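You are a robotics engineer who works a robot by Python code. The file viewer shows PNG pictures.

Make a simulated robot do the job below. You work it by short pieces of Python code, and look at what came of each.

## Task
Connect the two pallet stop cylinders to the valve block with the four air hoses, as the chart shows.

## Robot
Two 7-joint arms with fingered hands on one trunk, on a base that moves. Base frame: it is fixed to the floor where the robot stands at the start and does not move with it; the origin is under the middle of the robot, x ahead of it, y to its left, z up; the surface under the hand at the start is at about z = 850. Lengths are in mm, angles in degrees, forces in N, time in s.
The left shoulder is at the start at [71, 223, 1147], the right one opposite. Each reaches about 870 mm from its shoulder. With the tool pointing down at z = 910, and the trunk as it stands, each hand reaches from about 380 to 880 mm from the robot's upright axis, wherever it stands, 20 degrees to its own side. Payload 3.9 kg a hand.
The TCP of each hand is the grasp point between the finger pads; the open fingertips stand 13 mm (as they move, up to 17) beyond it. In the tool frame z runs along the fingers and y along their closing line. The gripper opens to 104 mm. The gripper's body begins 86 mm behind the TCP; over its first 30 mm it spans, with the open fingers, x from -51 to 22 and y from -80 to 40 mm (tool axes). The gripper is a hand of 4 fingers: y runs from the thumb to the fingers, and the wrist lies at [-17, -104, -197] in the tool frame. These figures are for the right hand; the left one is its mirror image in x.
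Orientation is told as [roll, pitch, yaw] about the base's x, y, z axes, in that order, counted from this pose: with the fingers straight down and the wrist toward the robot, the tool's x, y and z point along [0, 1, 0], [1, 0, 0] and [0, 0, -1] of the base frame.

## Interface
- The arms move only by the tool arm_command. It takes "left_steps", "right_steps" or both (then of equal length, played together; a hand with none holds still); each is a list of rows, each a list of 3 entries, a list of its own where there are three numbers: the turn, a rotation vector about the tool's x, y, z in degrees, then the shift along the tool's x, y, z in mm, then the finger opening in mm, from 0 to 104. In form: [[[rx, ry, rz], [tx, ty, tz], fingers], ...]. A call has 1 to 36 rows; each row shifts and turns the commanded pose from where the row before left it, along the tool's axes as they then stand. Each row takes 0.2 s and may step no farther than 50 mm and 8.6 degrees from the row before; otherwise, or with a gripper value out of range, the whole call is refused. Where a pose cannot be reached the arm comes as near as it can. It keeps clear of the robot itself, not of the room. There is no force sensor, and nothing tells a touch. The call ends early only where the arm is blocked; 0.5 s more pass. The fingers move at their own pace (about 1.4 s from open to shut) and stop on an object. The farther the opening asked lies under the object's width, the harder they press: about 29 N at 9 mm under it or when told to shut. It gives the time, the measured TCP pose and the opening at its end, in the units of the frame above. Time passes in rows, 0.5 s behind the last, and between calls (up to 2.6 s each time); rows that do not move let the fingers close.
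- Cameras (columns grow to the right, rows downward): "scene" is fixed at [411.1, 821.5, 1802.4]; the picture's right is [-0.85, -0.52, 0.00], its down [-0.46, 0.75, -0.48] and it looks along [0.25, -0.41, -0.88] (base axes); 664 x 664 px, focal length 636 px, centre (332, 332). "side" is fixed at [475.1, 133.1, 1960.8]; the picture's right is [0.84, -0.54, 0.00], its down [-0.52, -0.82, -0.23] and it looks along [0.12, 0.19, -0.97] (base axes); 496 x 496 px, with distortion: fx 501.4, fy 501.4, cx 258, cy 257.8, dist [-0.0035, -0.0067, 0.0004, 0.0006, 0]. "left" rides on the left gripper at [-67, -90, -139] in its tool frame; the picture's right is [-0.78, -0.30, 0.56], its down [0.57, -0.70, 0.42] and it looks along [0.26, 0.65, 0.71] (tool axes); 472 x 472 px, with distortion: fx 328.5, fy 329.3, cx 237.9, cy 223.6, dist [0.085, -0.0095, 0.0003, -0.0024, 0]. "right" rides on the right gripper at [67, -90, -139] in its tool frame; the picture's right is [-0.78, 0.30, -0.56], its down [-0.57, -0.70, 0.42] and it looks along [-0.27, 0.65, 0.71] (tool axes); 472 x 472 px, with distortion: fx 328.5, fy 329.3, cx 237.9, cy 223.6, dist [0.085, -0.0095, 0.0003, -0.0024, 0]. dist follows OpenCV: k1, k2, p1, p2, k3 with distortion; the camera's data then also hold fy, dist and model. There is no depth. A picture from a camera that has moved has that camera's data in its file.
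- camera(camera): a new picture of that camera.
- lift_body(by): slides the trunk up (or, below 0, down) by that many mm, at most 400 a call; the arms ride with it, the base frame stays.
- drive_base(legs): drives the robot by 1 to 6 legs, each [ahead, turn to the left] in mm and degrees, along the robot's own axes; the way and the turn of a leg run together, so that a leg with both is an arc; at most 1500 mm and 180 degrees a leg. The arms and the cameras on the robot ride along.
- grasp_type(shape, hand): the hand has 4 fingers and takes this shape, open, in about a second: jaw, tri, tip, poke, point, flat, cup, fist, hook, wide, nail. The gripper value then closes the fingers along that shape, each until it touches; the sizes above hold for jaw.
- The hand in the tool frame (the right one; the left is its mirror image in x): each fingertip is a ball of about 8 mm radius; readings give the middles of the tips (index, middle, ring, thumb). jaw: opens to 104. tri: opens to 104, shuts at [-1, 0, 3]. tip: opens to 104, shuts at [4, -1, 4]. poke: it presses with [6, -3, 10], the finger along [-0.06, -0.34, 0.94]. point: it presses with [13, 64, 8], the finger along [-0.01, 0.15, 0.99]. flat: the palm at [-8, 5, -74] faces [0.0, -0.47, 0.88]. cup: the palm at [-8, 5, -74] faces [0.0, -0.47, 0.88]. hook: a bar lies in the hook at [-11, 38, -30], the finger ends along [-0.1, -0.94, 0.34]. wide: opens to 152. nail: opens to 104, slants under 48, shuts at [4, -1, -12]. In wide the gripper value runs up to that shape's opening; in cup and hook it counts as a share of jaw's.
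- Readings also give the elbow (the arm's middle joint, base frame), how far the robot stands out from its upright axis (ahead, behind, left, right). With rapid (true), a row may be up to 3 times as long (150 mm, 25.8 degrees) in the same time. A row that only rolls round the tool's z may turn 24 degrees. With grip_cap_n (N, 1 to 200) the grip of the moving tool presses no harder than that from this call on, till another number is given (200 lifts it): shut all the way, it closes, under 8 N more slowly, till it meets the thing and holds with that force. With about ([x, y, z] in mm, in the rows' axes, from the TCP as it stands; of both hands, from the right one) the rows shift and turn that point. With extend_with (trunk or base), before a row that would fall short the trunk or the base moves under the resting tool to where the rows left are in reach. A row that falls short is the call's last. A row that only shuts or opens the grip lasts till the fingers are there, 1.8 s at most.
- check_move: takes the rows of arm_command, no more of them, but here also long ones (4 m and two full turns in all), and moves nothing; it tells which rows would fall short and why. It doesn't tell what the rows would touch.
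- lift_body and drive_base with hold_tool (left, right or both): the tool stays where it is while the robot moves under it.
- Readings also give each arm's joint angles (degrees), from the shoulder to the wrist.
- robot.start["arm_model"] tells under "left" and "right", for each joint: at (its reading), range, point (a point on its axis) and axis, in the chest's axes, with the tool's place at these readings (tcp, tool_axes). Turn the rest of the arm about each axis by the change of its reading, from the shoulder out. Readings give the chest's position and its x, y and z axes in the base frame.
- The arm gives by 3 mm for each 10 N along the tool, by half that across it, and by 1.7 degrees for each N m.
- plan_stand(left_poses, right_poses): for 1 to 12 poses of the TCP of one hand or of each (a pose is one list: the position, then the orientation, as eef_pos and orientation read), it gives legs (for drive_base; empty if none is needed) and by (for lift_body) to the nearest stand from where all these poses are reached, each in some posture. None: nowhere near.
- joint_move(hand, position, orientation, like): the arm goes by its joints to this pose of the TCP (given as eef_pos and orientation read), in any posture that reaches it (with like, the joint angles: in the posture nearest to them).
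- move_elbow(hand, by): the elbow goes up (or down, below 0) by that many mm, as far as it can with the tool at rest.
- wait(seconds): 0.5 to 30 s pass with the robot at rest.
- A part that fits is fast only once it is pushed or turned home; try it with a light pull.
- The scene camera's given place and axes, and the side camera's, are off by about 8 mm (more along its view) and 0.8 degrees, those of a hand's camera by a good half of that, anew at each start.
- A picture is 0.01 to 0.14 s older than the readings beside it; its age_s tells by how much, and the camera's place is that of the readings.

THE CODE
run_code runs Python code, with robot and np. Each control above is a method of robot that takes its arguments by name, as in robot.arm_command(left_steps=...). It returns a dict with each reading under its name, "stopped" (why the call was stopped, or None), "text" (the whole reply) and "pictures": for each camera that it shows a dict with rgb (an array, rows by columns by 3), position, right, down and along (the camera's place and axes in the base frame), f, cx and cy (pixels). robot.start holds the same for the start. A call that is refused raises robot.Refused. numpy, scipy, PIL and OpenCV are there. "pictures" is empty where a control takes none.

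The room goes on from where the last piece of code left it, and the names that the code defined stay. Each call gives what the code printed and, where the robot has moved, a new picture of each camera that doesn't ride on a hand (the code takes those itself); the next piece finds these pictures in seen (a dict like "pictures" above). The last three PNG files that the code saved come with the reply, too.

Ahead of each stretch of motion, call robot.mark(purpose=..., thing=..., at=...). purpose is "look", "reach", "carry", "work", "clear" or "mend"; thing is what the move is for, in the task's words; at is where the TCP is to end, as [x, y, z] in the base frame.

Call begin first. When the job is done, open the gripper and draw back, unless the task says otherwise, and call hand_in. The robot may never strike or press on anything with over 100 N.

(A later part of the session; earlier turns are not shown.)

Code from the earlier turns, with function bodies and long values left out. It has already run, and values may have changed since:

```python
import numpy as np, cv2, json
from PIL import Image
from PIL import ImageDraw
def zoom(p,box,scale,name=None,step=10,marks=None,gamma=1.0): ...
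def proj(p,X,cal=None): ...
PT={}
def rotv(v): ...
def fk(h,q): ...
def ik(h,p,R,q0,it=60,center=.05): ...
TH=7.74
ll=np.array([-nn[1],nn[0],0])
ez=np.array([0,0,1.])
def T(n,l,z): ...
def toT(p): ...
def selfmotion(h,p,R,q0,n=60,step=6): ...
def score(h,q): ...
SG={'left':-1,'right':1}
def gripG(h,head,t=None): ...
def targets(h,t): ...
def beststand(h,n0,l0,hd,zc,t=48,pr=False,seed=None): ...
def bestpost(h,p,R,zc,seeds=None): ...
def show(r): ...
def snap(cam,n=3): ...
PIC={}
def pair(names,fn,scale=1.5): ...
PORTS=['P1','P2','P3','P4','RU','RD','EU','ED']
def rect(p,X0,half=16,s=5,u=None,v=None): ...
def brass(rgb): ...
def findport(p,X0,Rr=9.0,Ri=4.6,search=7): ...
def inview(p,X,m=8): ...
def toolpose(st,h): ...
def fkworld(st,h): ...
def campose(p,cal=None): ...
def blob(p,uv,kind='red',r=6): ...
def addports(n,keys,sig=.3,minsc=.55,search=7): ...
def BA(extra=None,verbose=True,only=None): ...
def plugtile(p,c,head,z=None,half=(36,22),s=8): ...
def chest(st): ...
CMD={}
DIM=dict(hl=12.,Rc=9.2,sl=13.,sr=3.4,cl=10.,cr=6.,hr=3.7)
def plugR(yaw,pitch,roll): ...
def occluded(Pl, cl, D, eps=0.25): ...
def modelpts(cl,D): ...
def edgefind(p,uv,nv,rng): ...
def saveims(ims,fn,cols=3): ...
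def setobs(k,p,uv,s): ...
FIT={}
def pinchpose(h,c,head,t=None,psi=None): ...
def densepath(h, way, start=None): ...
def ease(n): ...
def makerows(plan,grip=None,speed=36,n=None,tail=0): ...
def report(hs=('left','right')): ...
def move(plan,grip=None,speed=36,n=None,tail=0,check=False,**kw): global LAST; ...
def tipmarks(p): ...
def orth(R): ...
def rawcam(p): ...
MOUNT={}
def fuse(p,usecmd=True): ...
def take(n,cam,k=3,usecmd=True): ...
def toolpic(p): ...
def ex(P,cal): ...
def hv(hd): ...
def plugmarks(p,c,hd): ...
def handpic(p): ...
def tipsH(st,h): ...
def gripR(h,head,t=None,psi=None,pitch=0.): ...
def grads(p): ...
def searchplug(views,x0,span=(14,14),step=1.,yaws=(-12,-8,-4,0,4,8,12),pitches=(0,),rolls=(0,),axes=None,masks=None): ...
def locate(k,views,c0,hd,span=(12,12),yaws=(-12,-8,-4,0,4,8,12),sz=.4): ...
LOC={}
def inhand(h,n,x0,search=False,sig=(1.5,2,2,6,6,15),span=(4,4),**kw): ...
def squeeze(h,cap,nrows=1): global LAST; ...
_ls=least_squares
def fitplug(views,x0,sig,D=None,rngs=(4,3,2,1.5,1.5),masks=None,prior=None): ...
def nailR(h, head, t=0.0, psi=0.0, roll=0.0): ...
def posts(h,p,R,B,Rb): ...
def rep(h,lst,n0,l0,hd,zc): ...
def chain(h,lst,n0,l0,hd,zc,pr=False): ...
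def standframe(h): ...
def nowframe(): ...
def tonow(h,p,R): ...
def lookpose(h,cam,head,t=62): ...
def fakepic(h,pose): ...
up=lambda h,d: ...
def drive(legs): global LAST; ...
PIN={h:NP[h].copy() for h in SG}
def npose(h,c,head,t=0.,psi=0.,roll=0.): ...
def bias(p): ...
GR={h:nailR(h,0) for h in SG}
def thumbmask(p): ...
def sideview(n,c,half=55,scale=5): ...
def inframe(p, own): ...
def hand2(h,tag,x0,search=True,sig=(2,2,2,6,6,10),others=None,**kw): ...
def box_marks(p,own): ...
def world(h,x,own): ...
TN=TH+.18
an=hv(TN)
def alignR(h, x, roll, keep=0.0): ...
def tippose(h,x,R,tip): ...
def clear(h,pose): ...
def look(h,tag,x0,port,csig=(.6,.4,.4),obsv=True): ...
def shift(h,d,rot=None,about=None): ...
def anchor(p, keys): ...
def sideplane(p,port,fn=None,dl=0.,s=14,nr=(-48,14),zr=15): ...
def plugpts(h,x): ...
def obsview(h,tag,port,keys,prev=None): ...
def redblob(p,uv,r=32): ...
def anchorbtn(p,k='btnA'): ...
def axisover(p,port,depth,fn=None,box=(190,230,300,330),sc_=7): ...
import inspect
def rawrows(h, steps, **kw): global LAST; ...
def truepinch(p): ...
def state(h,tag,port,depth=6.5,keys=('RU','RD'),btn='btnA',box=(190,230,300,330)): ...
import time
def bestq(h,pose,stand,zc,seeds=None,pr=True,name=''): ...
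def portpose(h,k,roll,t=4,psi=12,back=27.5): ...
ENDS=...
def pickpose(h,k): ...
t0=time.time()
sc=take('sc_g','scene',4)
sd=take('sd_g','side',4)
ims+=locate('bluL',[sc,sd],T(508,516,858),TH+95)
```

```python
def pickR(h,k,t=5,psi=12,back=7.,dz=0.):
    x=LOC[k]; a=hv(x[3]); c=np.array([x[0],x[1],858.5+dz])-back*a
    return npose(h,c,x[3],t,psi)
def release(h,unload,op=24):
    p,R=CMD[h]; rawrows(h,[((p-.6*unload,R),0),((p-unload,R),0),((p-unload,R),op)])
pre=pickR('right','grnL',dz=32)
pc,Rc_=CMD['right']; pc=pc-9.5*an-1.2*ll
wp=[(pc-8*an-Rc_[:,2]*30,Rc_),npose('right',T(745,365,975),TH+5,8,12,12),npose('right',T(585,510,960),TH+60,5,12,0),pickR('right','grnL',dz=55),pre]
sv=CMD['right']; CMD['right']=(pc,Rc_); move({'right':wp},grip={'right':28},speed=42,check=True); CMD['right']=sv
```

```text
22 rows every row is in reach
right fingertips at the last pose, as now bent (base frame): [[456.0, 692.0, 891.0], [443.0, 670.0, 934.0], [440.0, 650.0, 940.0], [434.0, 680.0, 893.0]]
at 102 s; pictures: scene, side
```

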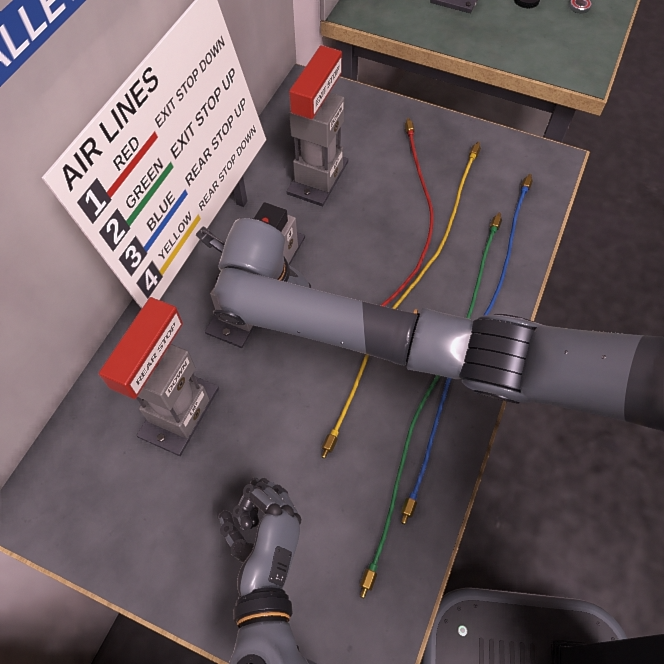

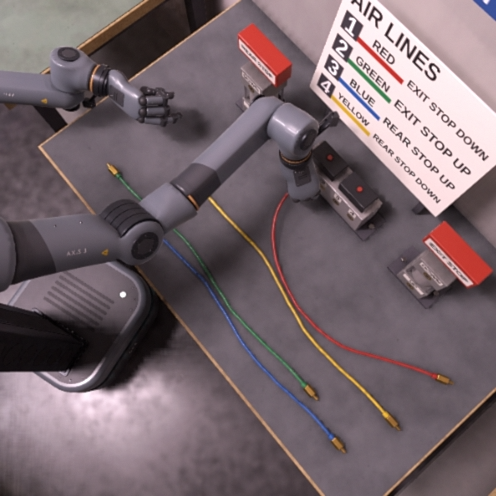

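```python
robot.mark(purpose='clear',thing='red hose plug in valve port 1',at=list(wp[0][0]))
release('right',9.5*an+1.2*ll,26)
robot.mark(purpose='reach',thing='green hose, left plug',at=list(pre[0]))
move({'right':wp},grip={'right':28},speed=42)
own=take('Rg0','right'); sc=take('sc_g1','scene',4)
ims=locate('grnL',[own,PIC['sc_g'],PIC['sd_g']],LOC['grnL'][:3],LOC['grnL'][3],span=(3,3),yaws=(-2,0,2))
saveims(ims,'b.png')
p=take('Lg0','left',5); anchor(p,['RU','P2']); im=sideplane(p,'P1',nr=(-58,14)); saveims([im],'a.png')
saveims([sideview('Lg0',PT['P1']-30*an+10*ez,50,8)],'c.png')
```

```text
right pinch [830.58 321.38 901.4 ] err [ 0.55 -1.22  0.17] [-0.05  0.19 -0.14] w 26.1 tips [9.1, 19.8, -12.4] [-0.2, -21.5, -12.6] q [ 30.  27.   6.  56.  10. -95. 116.]
t 104.3 stopped None
right pinch [522.68 620.59 890.2 ] err [-0.23 -0.59 -0.29] [-0.19  0.07  0.15] w 27.4 tips [8.9, 20.9, -11.7] [-0.8, -23.0, -12.9] q [ -8.  36. -54. 122. -22. -82.  90.]
t 109.1 stopped None
grnL [522.29 627.81 857.42] [90.35 -0.21 -0.72] [0.1  0.08 0.2  0.29 0.28 0.57]
anchor Lg0 [('RU', 0.96, [0.0, -0.01])] [ 0.01 -0.63  0.15  0.04 -0.   -0.01]
n-30: z 0.41 w 12.1 | n-28: z -0.56 w 7.8 | n-26: z -2.52 w 5.6 | n-24: z -0.98 w 4.6 | n-22: z -0.69 w 11.4 | n-20: z -0.81 w 12.5 | n-18: z -0.78 w 12.4 | n-16: z -0.78 w 13.1 | n-14: z -0.75 w 13.3 | n-12: z -0.69 w 12.8 | n-10: z -0.69 w 12.7 | n-8: z -0.64 w 12.8 | n-6: z -0.65 w 12.7 | n-4: z -0.41 w 12.6 | n-2: z 0.11 w 8.0 | n+0: z -0.67 w 5.0 |
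at 109 s; pictures: scene, side, b.png, a.png, c.png
```

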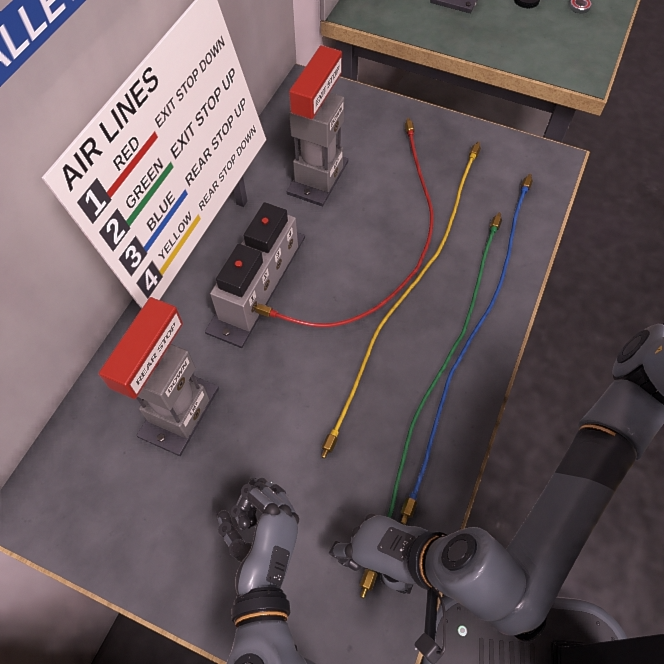

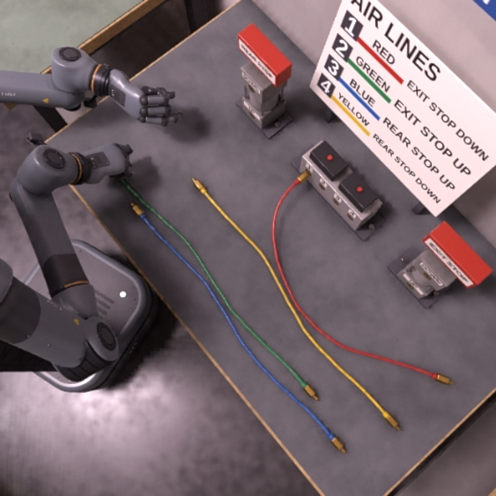

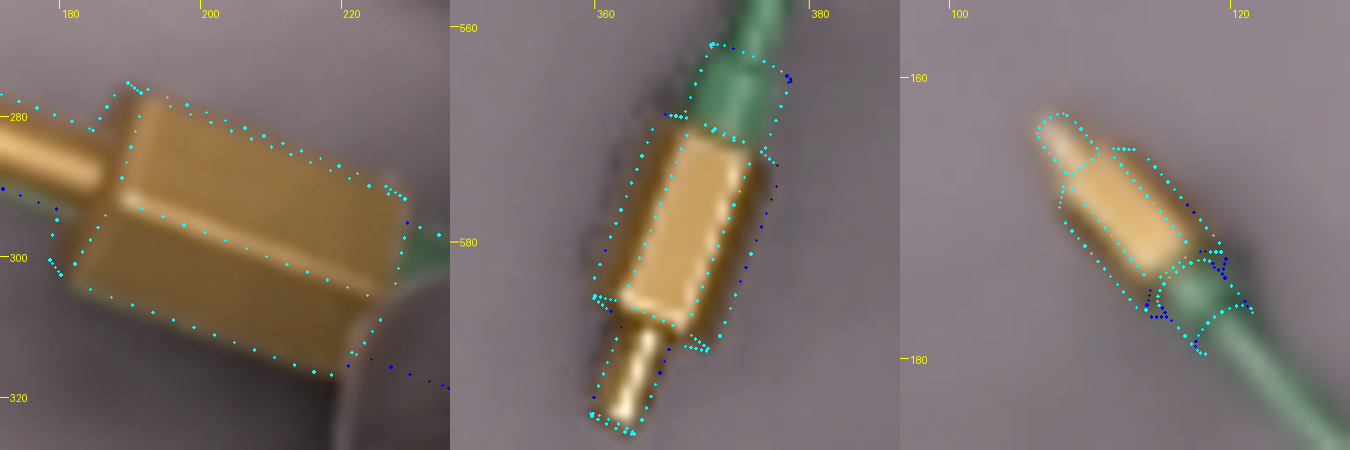

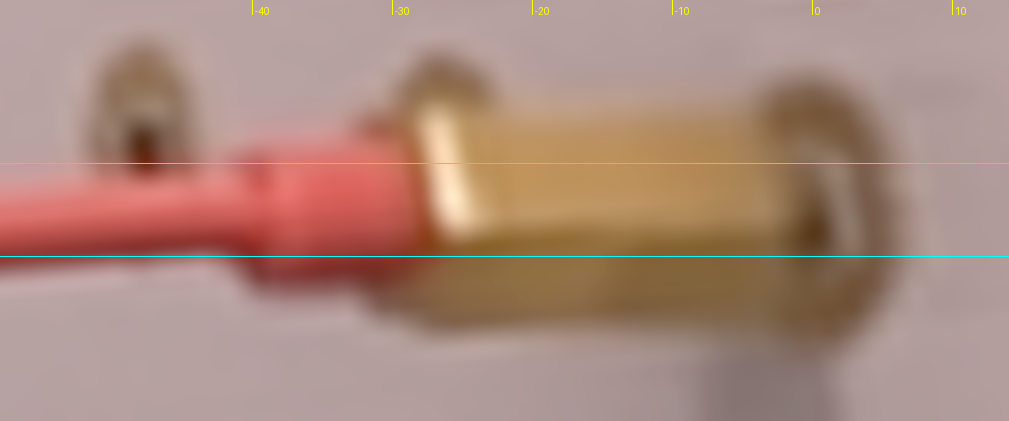

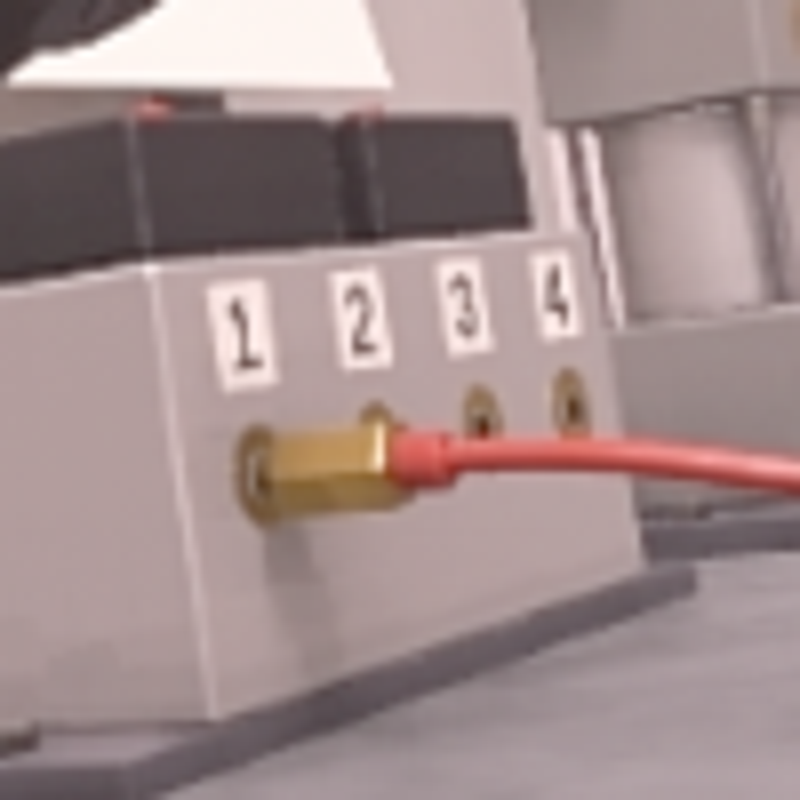

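```python
cands=[]
for n_,p in PIC.items():
    if p.get('cam') in SG:
        for k in PORTS:
            try:
                c=campose(p)[0]; d=PT[k]-c
                if inview(p,PT[k]) and d@an>0: cands.append((np.linalg.norm(d),np.degrees(np.arccos(d@an/np.linalg.norm(d))),n_,k))
            except Exception as e: pass
cands.sort(); print([(round(a),round(b),c,d) for a,b,c,d in cands[:40]])
def crop(p,X,hf,sz=400,g=.65):
    u=proj(p,X); return np.array(zoom(p,(int(u[0])-hf,int(u[1])-hf,int(u[0])+hf,int(u[1])+hf),sz/(2*hf),None,1000,None,g).resize((sz,sz)))
sd=take('sd_g1','side',6); sc=take('sc_g1','scene',6)
saveims([crop(sc,PT['P1']-15*an,24,600),crop(sd,PT['P1']-15*an,18,600),crop(PIC['Lg0'],PT['RU'],14,600)],'a.png')
```

```text
[(159, 83, 'R25', 'P1'), (185, 84, 'R25', 'P2'), (201, 34, 'L3', 'RD'), (206, 36, 'L6', 'RU'), (207, 34, 'L5', 'RU'), (209, 37, 'L7', 'RU'), (210, 36, 'L4', 'RU'), (215, 39, 'L7', 'RD'), (215, 38, 'L4', 'RD'), (219, 85, 'R25', 'P3'), (220, 29, 'L8', 'RU'), (221, 29, 'L9', 'RU'), (223, 29, 'L10', 'RU'), (223, 29, 'L15', 'RU'), (223, 29, 'L12', 'RU'), (224, 29, 'L11', 'RU'), (224, 29, 'L16', 'RU'), (225, 30, 'L13', 'RU'), (226, 29, 'L14', 'RU'), (233, 44, 'L3', 'RU'), (234, 38, 'R19', 'RD'), (241, 35, 'L13', 'RD'), (253, 43, 'R21', 'RU'), (253, 43, 'R20', 'RU'), (256, 86, 'R25', 'P4'), (268, 46, 'R23', 'RU'), (268, 46, 'R22', 'RU'), (268, 46, 'R24', 'RU'), (275, 48, 'R19', 'RU'), (299, 52, 'R18', 'RD'), (309, 52, 'R17', 'ED'), (358, 41, 'L29', 'RU'), (358, 41, 'Lc7', 'RU'), (358, 41, 'Lg0', 'RU'), (358, 41, 'Lc2', 'RU'), (358, 41, 'Lc3', 'RU'), (359, 41, 'Lc5', 'RU'), (359, 41, 'L26', 'RU'), (359, 41, 'Lc6', 'RU'), (359, 41, 'Lc1', 'RU')]
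at 109 s; pictures: a.png
```

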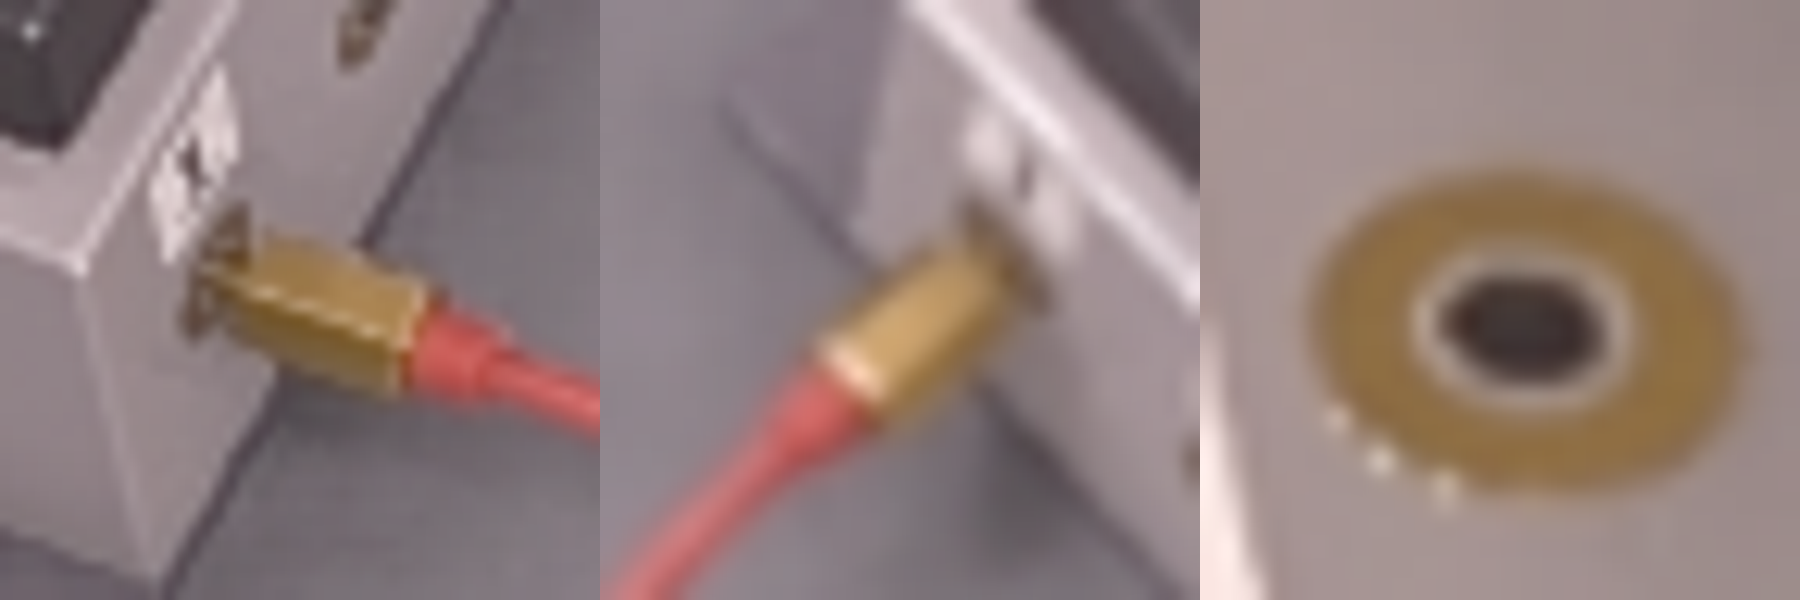

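```python
vs=[PIC['sc_g1'],PIC['sd_g1'],PIC['Lg0']]
for d0 in (6.5,10):
    x0=np.r_[PT['P1']+(d0-25)*an,TN,0,-10]
    x0=searchplug(vs,x0,(3,.1),.5,yaws=(0,),rolls=(-20,-10,0,10,20,30),axes=(an,ll))
    x,sg,D,ims=fitplug(vs,x0,np.array([3,.5,.5,2,2,10]),rngs=(2,1.5,1.5))
    print('depth',(x[:3]-PT['P1'])@an+25,toT(x[:3]-PT['P1']),x[3:]-[TN,0,0],sg)
saveims(ims,'a.png')
saveims([crop(PIC[a],PT[b],22,500) for a,b in (('L3','RD'),('L6','RU'),('L3','RU'),('R23','RU'),('R19','RD'),('R25','P1'))],'b.png')
print(DIM)
```

```text
depth 6.483394550950457 [-18.51  -0.72  -0.41] [ 0.61 -0.97 -2.42] [0.16 0.12 0.12 0.54 0.55 1.2 ]
depth 6.589654427295809 [-18.41  -0.69  -0.38] [ 0.85 -0.56 -2.48] [0.16 0.12 0.12 0.55 0.54 1.2 ]
{'hl': 12.0, 'Rc': 8.66, 'sl': 13.0, 'sr': 3.3, 'cl': 10.5, 'cr': 5.6, 'hr': 3.6}
at 109 s; pictures: a.png, b.png
```

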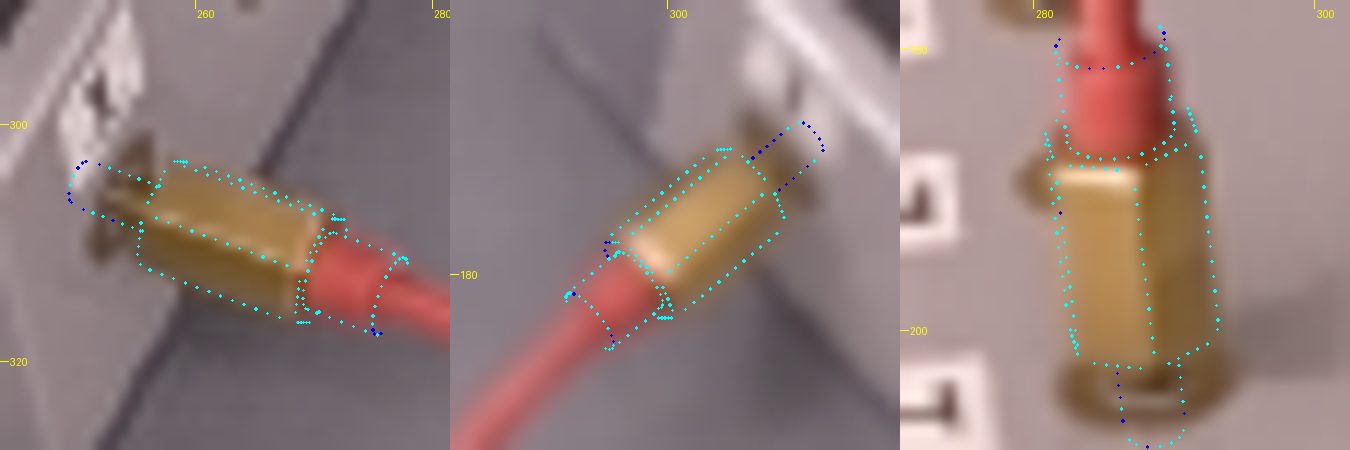

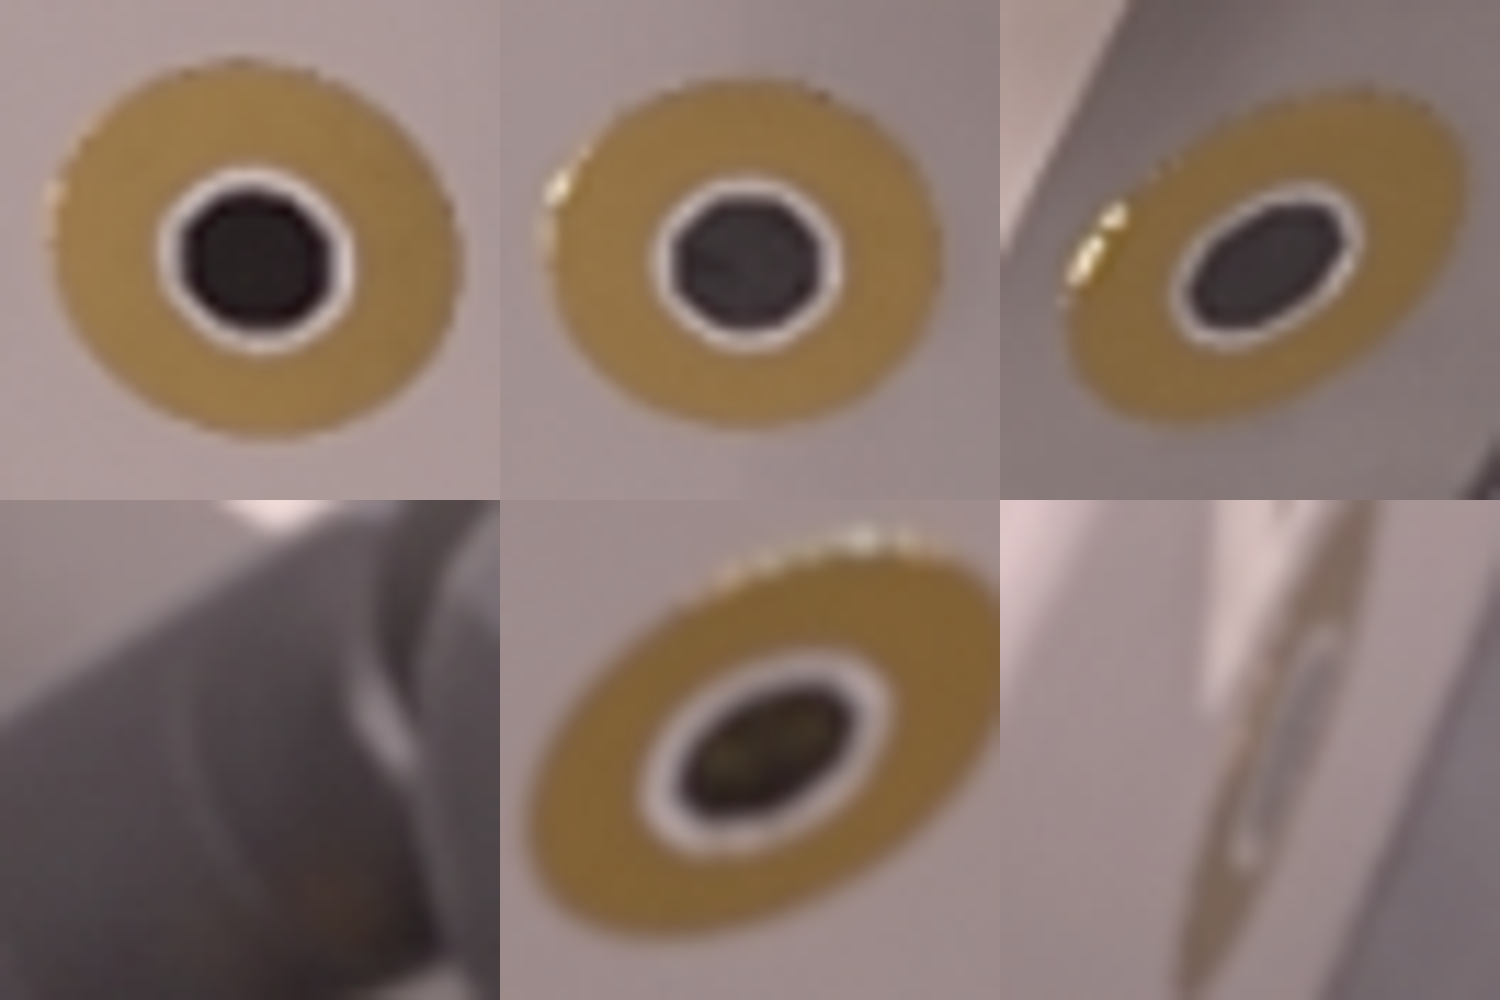

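```python
def pick(h,k,cap=5,lift=24,**kw):
    g=pickR(h,k,**kw)
    move({h:[pickR(h,k,dz=12,**kw),g]},n=5)
    squeeze(h,cap)
    return g
robot.mark(purpose='reach',thing='green hose, left plug',at=list(pickR('right','grnL')[0]))
g=pick('right','grnL')
x,im=inhand('right','Rg1',[7,1.2,-1,12,-5,0],search=True,span=(2.8,2.8),yaws=(-5,0,5),pitches=(0,),rolls=(-10,0,10))
saveims([im,np.array(zoom(PIC['Rg1'],(170,215,300,345),450/130,None,gamma=.6).resize((450,450)))],'a.png')
```

```text
right pinch [522.41 622.36 857.4 ] err [ 0.07  1.51 -1.09] [-0.19  0.07  0.17] w 27.4 tips [8.7, 20.1, -12.5] [-0.8, -23.0, -12.9] q [ -8.  35. -55. 116. -24. -79.  95.]
t 110.4 stopped None
right pinch [522.38 622.16 857.4 ] err [ 0.04  1.31 -1.09] [-0.19  0.07  0.17] w 15.1 tips [7.8, 11.6, -12.3] [1.4, -18.0, -13.0] q [ -8.  35. -55. 116. -24. -79.  95.]
t 111.5 stopped None
Rg1 plug [ 6.15  2.08 -0.93 12.73 -7.83 -5.69] sd [0.22 0.36 0.51 0.49 0.76 0.68] tip [30.31  7.54 -4.33]
   fingertips [[3.8, -12.6, 0.3], [-2.6, 17.0, 1.0]] w 15.1
at 112 s; pictures: scene, side, a.png
```

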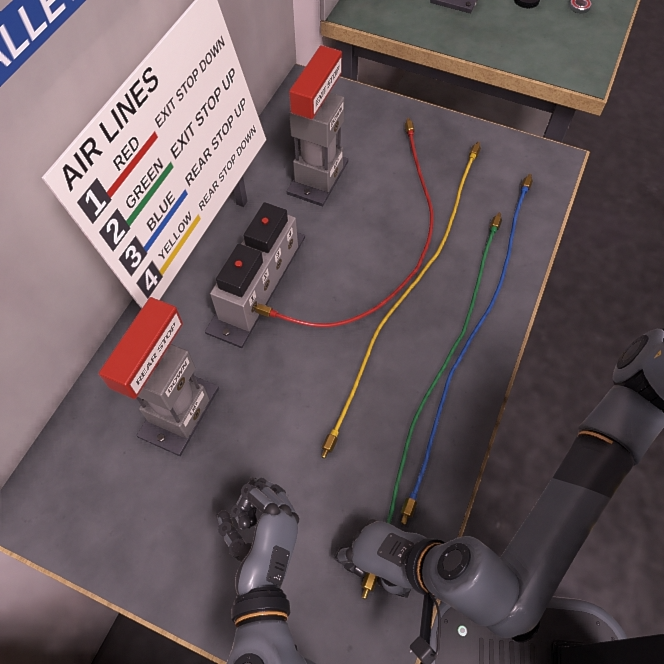

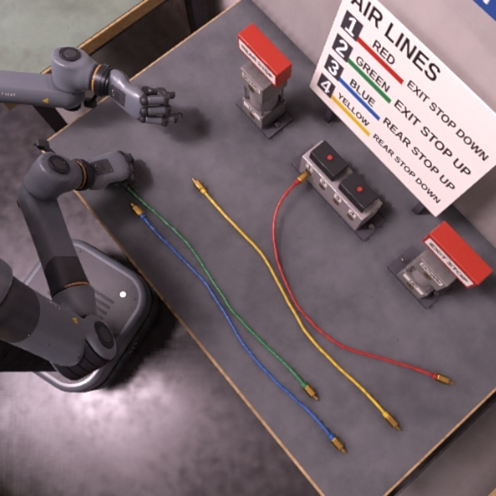

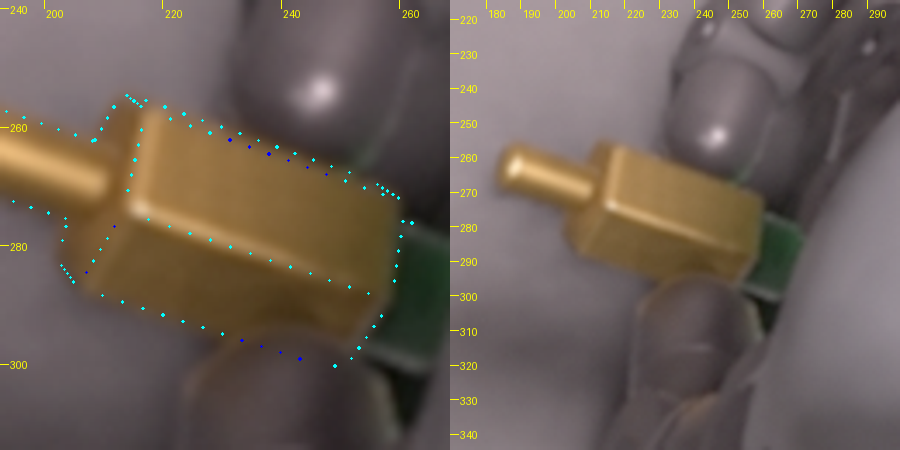

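```python
def lift(h,d=24):
    p,R=CMD[h]; rawrows(h,[((p+z*ez,R),0) for z in np.arange(8,d+.1,8)])
SO=portpose('right','P2',22,t=4,psi=12,back=32+28)
robot.mark(purpose='carry',thing='green hose, left plug, to valve port 2',at=list(SO[0]))
lift('right')
xg,im=inhand('right','Rg2',FIT['Rg1'],search=True,span=(2.1,2.1),yaws=(-4,0,4),pitches=(-5,0,5),rolls=(-12,-6,0,6))
saveims([im,np.array(zoom(PIC['Rg2'],(170,215,300,345),450/130,None,gamma=.6).resize((450,450)))],'a.png')
```

```text
right pinch [524.3  620.69 881.5 ] err [ 1.96 -0.16 -0.99] [-0.19  0.07  0.17] w 10.3 tips [9.1, 11.2, -11.3] [-0.1, -16.6, -13.1] q [ -8.  35. -54. 121. -23. -82.  92.]
t 112.6 stopped None
Rg2 plug [  5.49   3.24  -3.12  16.78   0.61 -10.27] sd [0.26 0.44 0.66 0.5  0.82 0.92] tip [29.43 10.45 -2.85]
   fingertips [[5.1, -12.2, -0.7], [-4.1, 15.6, 1.1]] w 10.3
at 113 s; pictures: scene, side, a.png
```

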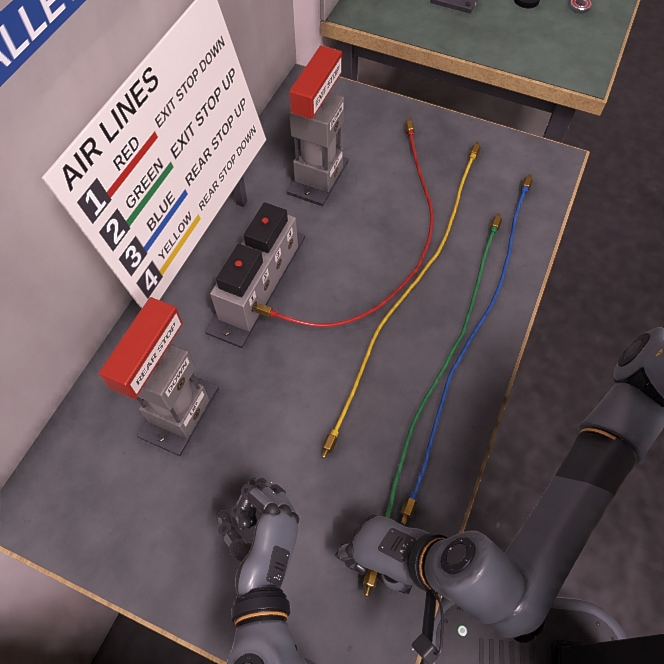

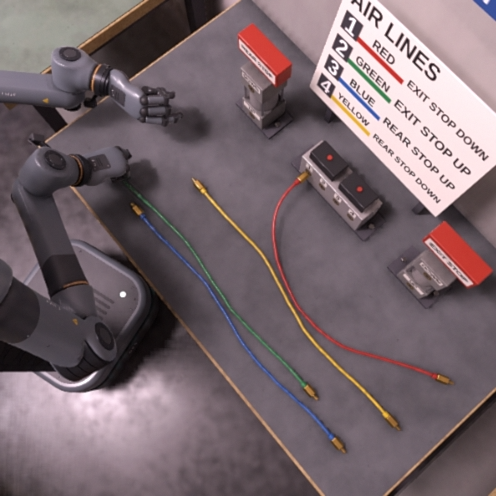

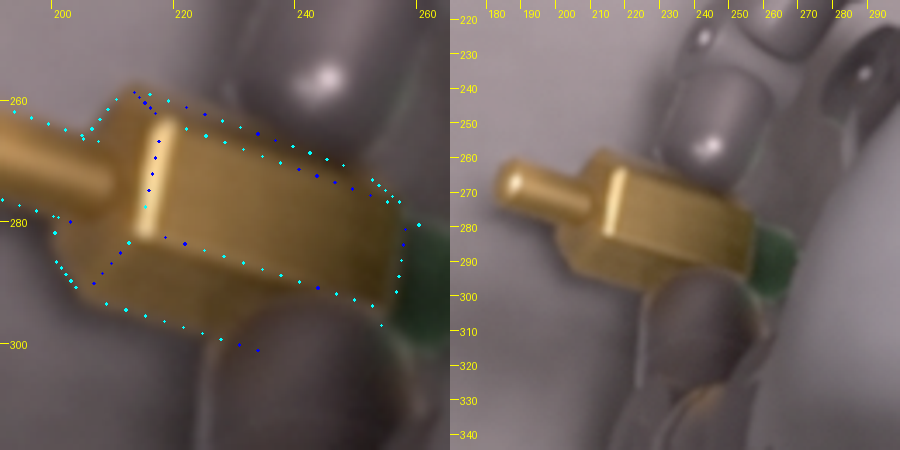

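```python
R=alignR('right',xg,20)
fin=tippose('right',xg,R,PT['P2']+6.5*an); print(clear('right',fin))
SO=tippose('right',xg,R,PT['P2']-24*an+16*ez)
wp=[npose('right',T(555,595,935),TH+80,12,16),npose('right',T(670,450,985),TH+42,18,16,8),npose('right',T(765,305,950),TH+8,8,16,18),SO]
move({'right':wp},speed=32,check=True)
print(toT(SO[0]+R@PIN['right']))
```

```text
{'idxDIP': [833.0, 246.0, 897.0], 'idxPIP': [831.0, 224.0, 909.0], 'midPIP': [811.0, 246.0, 909.0], 'thIP': [838.0, 305.0, 919.0], 'thMCP': [849.0, 302.0, 953.0], 'idxMCPfront': [844.0, 231.0, 962.0], 'thBase': [849.0, 263.0, 982.0], 'chart gap': 24.9, 'cam': [922.0, 297.0, 1056.0], 'wrist': [839.0, 310.0, 1112.0]}
18 rows every row is in reach
right fingertips at the last pose, as now bent (base frame): [[755.0, 368.0, 913.0], [741.0, 368.0, 962.0], [723.0, 371.0, 971.0], [752.0, 394.0, 925.0]]
[797.19 274.36 918.69]
at 113 s; pictures: scene, side
```

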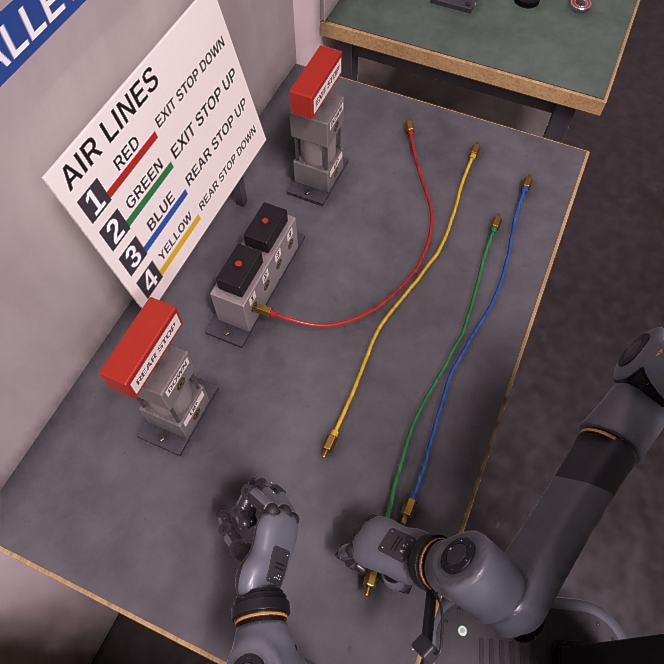

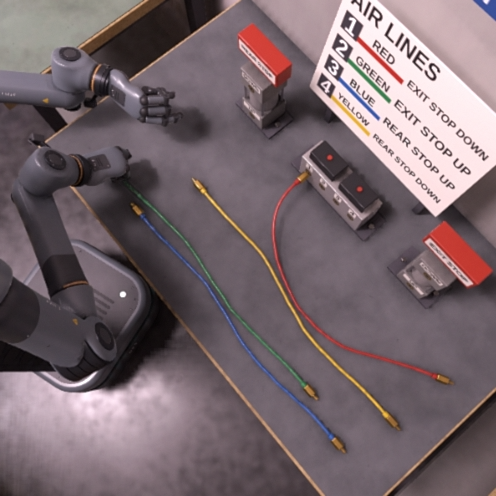

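```python
move({'right':wp},speed=32,grip_cap_n=9)
xg,ims=hand2('right','g3',xg)
own=PIC['Rg3']; c,a,yw,pt=world('right',xg,own); print('tip-port',toT(c+25*a-PT['P2']),yw-.18,pt)
saveims(ims+[sideview('Lg3',c,28,450/56)[:450,:450]],'a.png')
zoom(own,(0,0,472,472),1.6,'b.png',step=50,gamma=.7,marks=[proj(own,PT[k]) for k in ('btnA','btnB','VFL','P1','P2','P3') if inview(own,PT[k])])
```

```text
right pinch [797.38 274.59 919.06] err [0.14 0.21 0.38] [-0.02  0.12  0.29] w 9.4 tips [8.1, 10.1, -12.5] [0.0, -16.6, -13.5] q [  28.   34.    4.   58.   15. -103.  109.]
t 116.7 stopped None
g3 plug [  6.39   3.56  -1.84  18.36   6.97 -14.77] sd [0.11 0.1  0.13 0.34 0.41 0.82] tip [29.94 11.38  1.19]
   fingertips [[4.1, -11.1, 0.5], [-4.0, 15.6, 1.5]] w 9.4
tip-port [-22.99   0.13  20.45] -0.35948322902667523 6.477399414457266
at 117 s; pictures: scene, side, a.png, b.png
```

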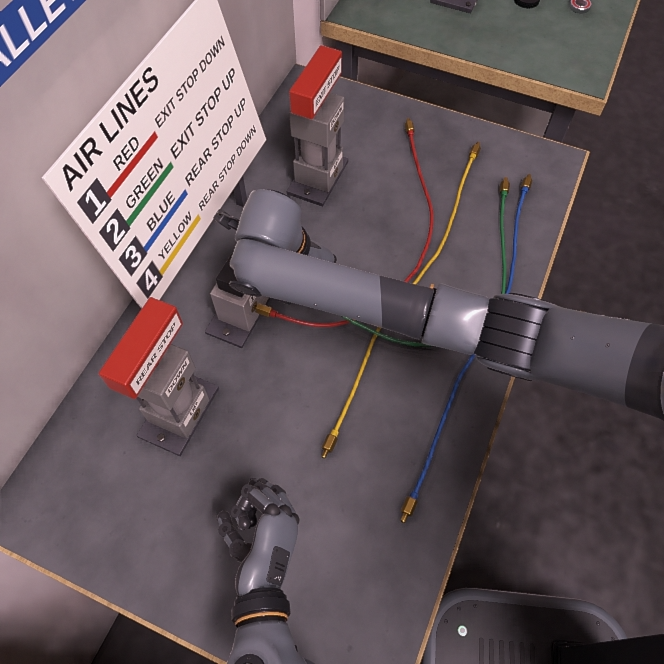

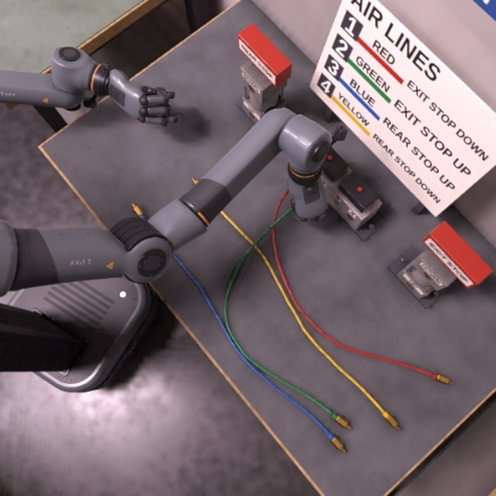

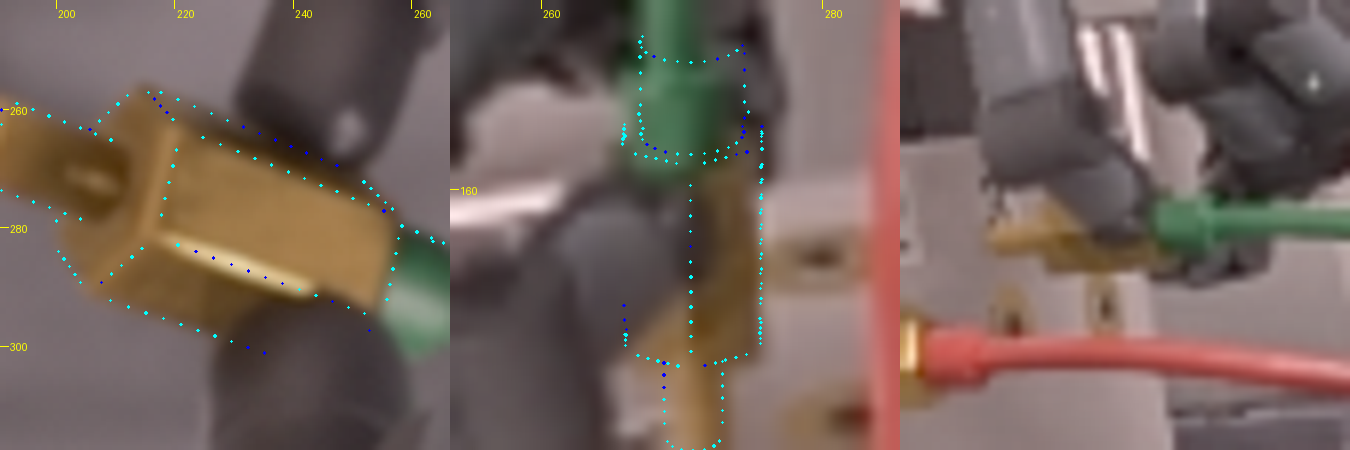

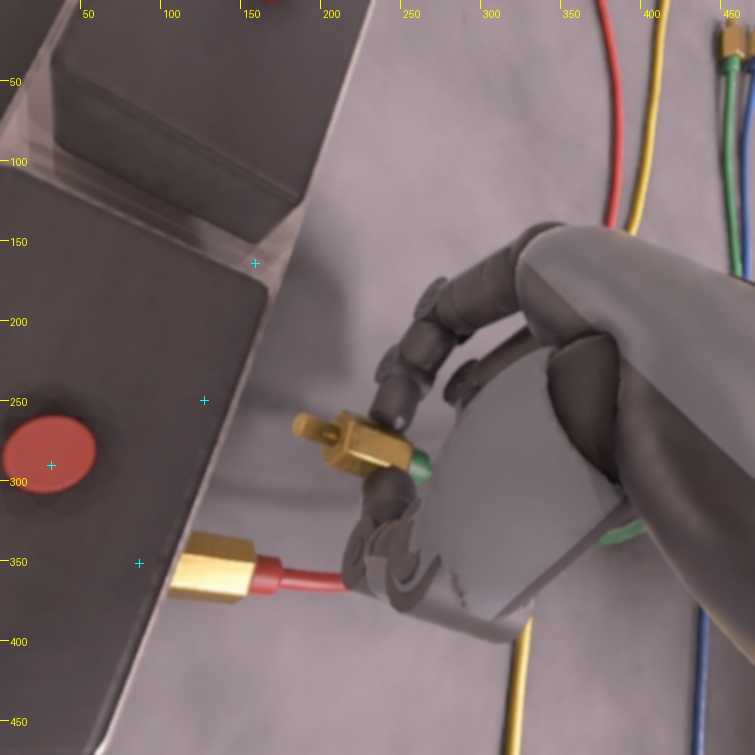

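```python
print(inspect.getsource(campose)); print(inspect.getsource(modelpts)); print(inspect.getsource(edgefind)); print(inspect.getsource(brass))
SEAT={'P1':np.r_[PT['P1']-18.45*an-.7*ll-.4*ez,TN+.5,-.3,-2.4]}
for t in ('Rg3','Lg3'):
    p=PIC[t]; x,sg,D,ims=fitplug([p],SEAT['P1'],np.array([1,1,1,.3,.3,1]),rngs=(2.5,2,1.5),masks=[thumbmask(p)])
    print(t,toT(x[:3]-SEAT['P1'][:3]),sg[:3])
    saveims(ims,t+'.png')
p=PIC['Lg3']; anchor(p,['RU'])
PT['_']=PT['P2']+20*ez; saveims([sideplane(p,'_',nr=(-85,-13))],'a.png')
```

```text
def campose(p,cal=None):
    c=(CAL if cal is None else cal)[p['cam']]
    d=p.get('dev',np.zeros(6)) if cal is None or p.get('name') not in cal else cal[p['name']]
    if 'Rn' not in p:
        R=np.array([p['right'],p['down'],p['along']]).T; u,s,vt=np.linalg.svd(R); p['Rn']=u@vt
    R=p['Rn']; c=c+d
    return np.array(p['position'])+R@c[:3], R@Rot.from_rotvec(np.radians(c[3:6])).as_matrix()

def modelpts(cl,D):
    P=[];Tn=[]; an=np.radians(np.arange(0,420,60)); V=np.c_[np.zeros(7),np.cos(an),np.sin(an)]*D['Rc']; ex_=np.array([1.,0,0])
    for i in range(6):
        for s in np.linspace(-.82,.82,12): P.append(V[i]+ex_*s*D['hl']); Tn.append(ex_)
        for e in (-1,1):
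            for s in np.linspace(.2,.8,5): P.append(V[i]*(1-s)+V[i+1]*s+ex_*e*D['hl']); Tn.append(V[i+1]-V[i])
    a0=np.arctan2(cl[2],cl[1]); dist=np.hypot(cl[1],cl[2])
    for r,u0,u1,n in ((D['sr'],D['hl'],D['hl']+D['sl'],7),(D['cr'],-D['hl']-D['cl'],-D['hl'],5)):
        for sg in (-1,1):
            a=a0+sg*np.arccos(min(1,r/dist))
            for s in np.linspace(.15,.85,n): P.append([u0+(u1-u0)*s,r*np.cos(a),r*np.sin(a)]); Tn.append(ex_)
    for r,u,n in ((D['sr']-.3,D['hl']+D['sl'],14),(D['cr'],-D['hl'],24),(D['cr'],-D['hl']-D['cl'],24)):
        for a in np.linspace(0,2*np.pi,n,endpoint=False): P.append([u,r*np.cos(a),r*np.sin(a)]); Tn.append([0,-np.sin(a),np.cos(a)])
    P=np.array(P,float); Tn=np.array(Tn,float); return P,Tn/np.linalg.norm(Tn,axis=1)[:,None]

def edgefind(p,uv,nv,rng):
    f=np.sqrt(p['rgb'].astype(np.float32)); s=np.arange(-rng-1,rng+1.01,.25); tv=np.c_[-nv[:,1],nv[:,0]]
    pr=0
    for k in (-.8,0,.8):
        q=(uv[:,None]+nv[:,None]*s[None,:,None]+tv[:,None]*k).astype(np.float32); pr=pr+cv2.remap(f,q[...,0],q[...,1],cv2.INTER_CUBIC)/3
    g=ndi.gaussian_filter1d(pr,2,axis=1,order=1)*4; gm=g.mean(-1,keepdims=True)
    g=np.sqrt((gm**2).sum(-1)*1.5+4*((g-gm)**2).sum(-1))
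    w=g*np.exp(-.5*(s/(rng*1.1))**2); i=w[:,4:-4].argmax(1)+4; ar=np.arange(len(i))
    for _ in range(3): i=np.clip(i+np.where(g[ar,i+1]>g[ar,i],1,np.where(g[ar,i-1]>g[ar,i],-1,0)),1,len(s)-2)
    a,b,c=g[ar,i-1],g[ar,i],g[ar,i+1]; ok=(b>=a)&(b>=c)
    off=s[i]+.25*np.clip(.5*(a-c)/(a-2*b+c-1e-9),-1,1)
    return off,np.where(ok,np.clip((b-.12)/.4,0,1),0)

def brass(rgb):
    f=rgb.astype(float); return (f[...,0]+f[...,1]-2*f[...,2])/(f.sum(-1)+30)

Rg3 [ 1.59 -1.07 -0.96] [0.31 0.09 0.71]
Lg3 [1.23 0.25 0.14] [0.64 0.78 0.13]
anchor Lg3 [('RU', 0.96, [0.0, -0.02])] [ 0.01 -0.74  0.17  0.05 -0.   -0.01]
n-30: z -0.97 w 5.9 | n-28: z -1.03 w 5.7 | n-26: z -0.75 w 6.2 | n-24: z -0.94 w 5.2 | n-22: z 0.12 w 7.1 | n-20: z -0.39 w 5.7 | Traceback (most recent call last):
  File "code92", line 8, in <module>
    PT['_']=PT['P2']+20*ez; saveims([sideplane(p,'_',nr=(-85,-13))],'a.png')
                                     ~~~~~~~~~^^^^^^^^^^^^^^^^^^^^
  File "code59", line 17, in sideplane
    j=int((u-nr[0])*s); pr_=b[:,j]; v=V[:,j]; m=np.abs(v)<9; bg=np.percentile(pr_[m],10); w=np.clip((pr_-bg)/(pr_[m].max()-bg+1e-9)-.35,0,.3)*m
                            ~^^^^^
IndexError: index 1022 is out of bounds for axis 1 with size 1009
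at 117 s; pictures: Rg3.png, Lg3.png
```

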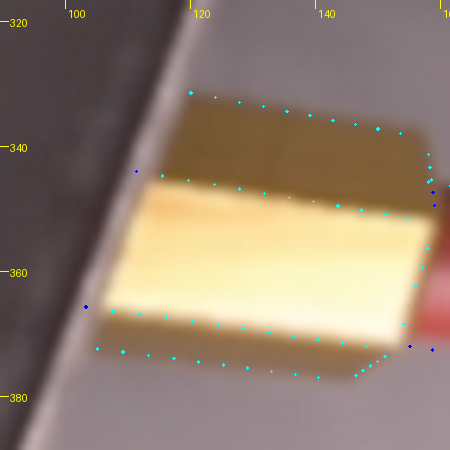

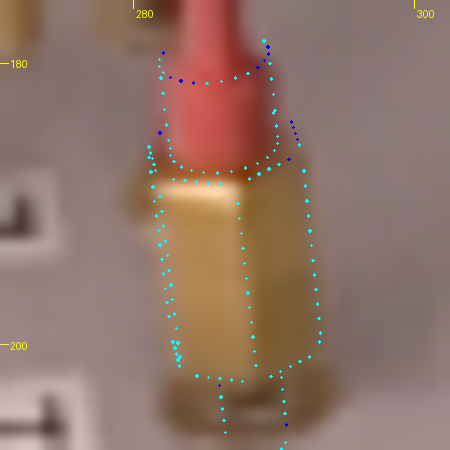

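```python
def planeim(p,o,e1,e2,r1,r2,s=12):
    U,V=np.meshgrid(np.arange(r1[0]*s,r1[1]*s+1)/s,np.arange(r2[1]*s,r2[0]*s-1,-1)/s)
    uv=proj(p,o+U[...,None]*e1+V[...,None]*e2).astype(np.float32); return cv2.remap(p['rgb'],uv[...,0],uv[...,1],cv2.INTER_CUBIC),U,V
def sidefit(p,c,a,fn=None,s=12):
    # vertical plane through the believed plug axis; heights of stem and collar/hose relative to that axis
    e2=ez-a*(a@ez); e2/=np.linalg.norm(e2); im,U,V=planeim(p,c,a,e2,(-42,36),(-14,14),s)
    f=im.astype(float); br=brass(im); ch=f/(f.sum(-1,keepdims=True)+20); v=V[:,0]; out={}
    for u in (17,19,21,23):
        j=int((u+42)*s); pr=br[:,j]; m=np.abs(v)<7; bg=np.percentile(pr[m],10); w=np.clip((pr-bg)/(pr[m].max()-bg+1e-9)-.35,0,.3)*m; out[u]=((w*v).sum()/w.sum(),w.sum()/.3/s)
    for u in (-36,-30,-26,-21,-19,-17,-15):
        j=int((u+42)*s); m=np.abs(v)<11; bg=np.median(ch[np.abs(v)>8,j],0); pr=np.linalg.norm(ch[:,j]-bg,axis=1); w=np.clip(pr/pr[m].max()-.35,0,.3)*m; out[u]=((w*v).sum()/w.sum(),w.sum()/.3/s)
    print({k:(round(float(a_),2),round(float(b_),1)) for k,(a_,b_) in out.items()})
    g=Image.fromarray((255*(im/255.)**.65).astype(np.uint8)); d=ImageDraw.Draw(g); X=lambda u,v:((u+42)*s,(14-v)*s)
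    for (u0,u1,r) in ((12,25,3.3),(-12,12,8),(-22.5,-12,5.6),(-42,-22.5,3.5)):
        for sg in (-1,1): d.line([X(u0,sg*r),X(u1,sg*r)],fill=(0,255,255))
    d.line([X(25,-3.3),X(25,3.3)],fill=(0,255,255))
    if fn: g.save(fn)
    return np.array(g),out
def anchorown(p,btn=None,seat=None):
    # correct the pose of a hand picture with a button and a seated plug
    p['dev']=np.zeros(6); ob=[]
    if btn and inview(p,PT[btn]): ob.append((PT[btn],redblob(p,proj(p,PT[btn])),1.5))
    if seat is not None:
        x,sg,D,ims=fitplug([p],SEAT[seat],np.array([1,1,1,.3,.3,1]),rngs=(2.5,2,1.5),masks=[thumbmask(p)]); x[:3]-=an*((x[:3]-SEAT[seat][:3])@an)*.5
        ob.append((SEAT[seat][:3],proj(p,x[:3]),.6))
    def f(d):
        p['dev']=d; return np.r_[np.concatenate([(proj(p,X)-uv)/s for X,uv,s in ob]),d/(np.array([1,1,1,.15,.15,.15]))]
    p['dev']=_ls(f,np.zeros(6)).x; return [(proj(p,X)-uv).round(1) for X,uv,s in ob]
def worldtrue(h,x,own):
    t,Rc=campose(own); m,Rm=MOUNT[h]; t0,R0c=campose(dict(own,dev=np.zeros(6))); c,a,_,_=world(h,x,own); M=Rc@R0c.T
    return t+M@(c-t0),M@a
own=PIC['Rg3']; print(anchorown(own,'btnA','P1'),own['dev']); c,a=worldtrue('right',xg,own); print('tip',toT(c+25*a-PT['P2']),'cmd tip',toT(plugpts('right',xg)[0]+25*plugpts('right',xg)[1]-PT['P2']))
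im,o=sidefit(PIC['Lg3'],c,a,'a.png')
```

```text
[array([-0.3,  0.5]), array([0.2, 0. ])] [ 0.46  1.18 -0.32 -0.04  0.05 -0.05]
tip [-23.81   1.27  20.89] cmd tip [-23.19  -0.76  20.04]
{17: (-0.99, 5.7), 19: (-1.24, 5.4), 21: (-1.42, 5.8), 23: (-1.44, 5.7), -36: (3.47, 6.3), -30: (4.6, 10.5), -26: (3.31, 8.4), -21: (2.69, 9.6), -19: (1.48, 10.0), -17: (0.36, 10.9), -15: (-0.07, 11.7)}
at 117 s; pictures: a.png
```

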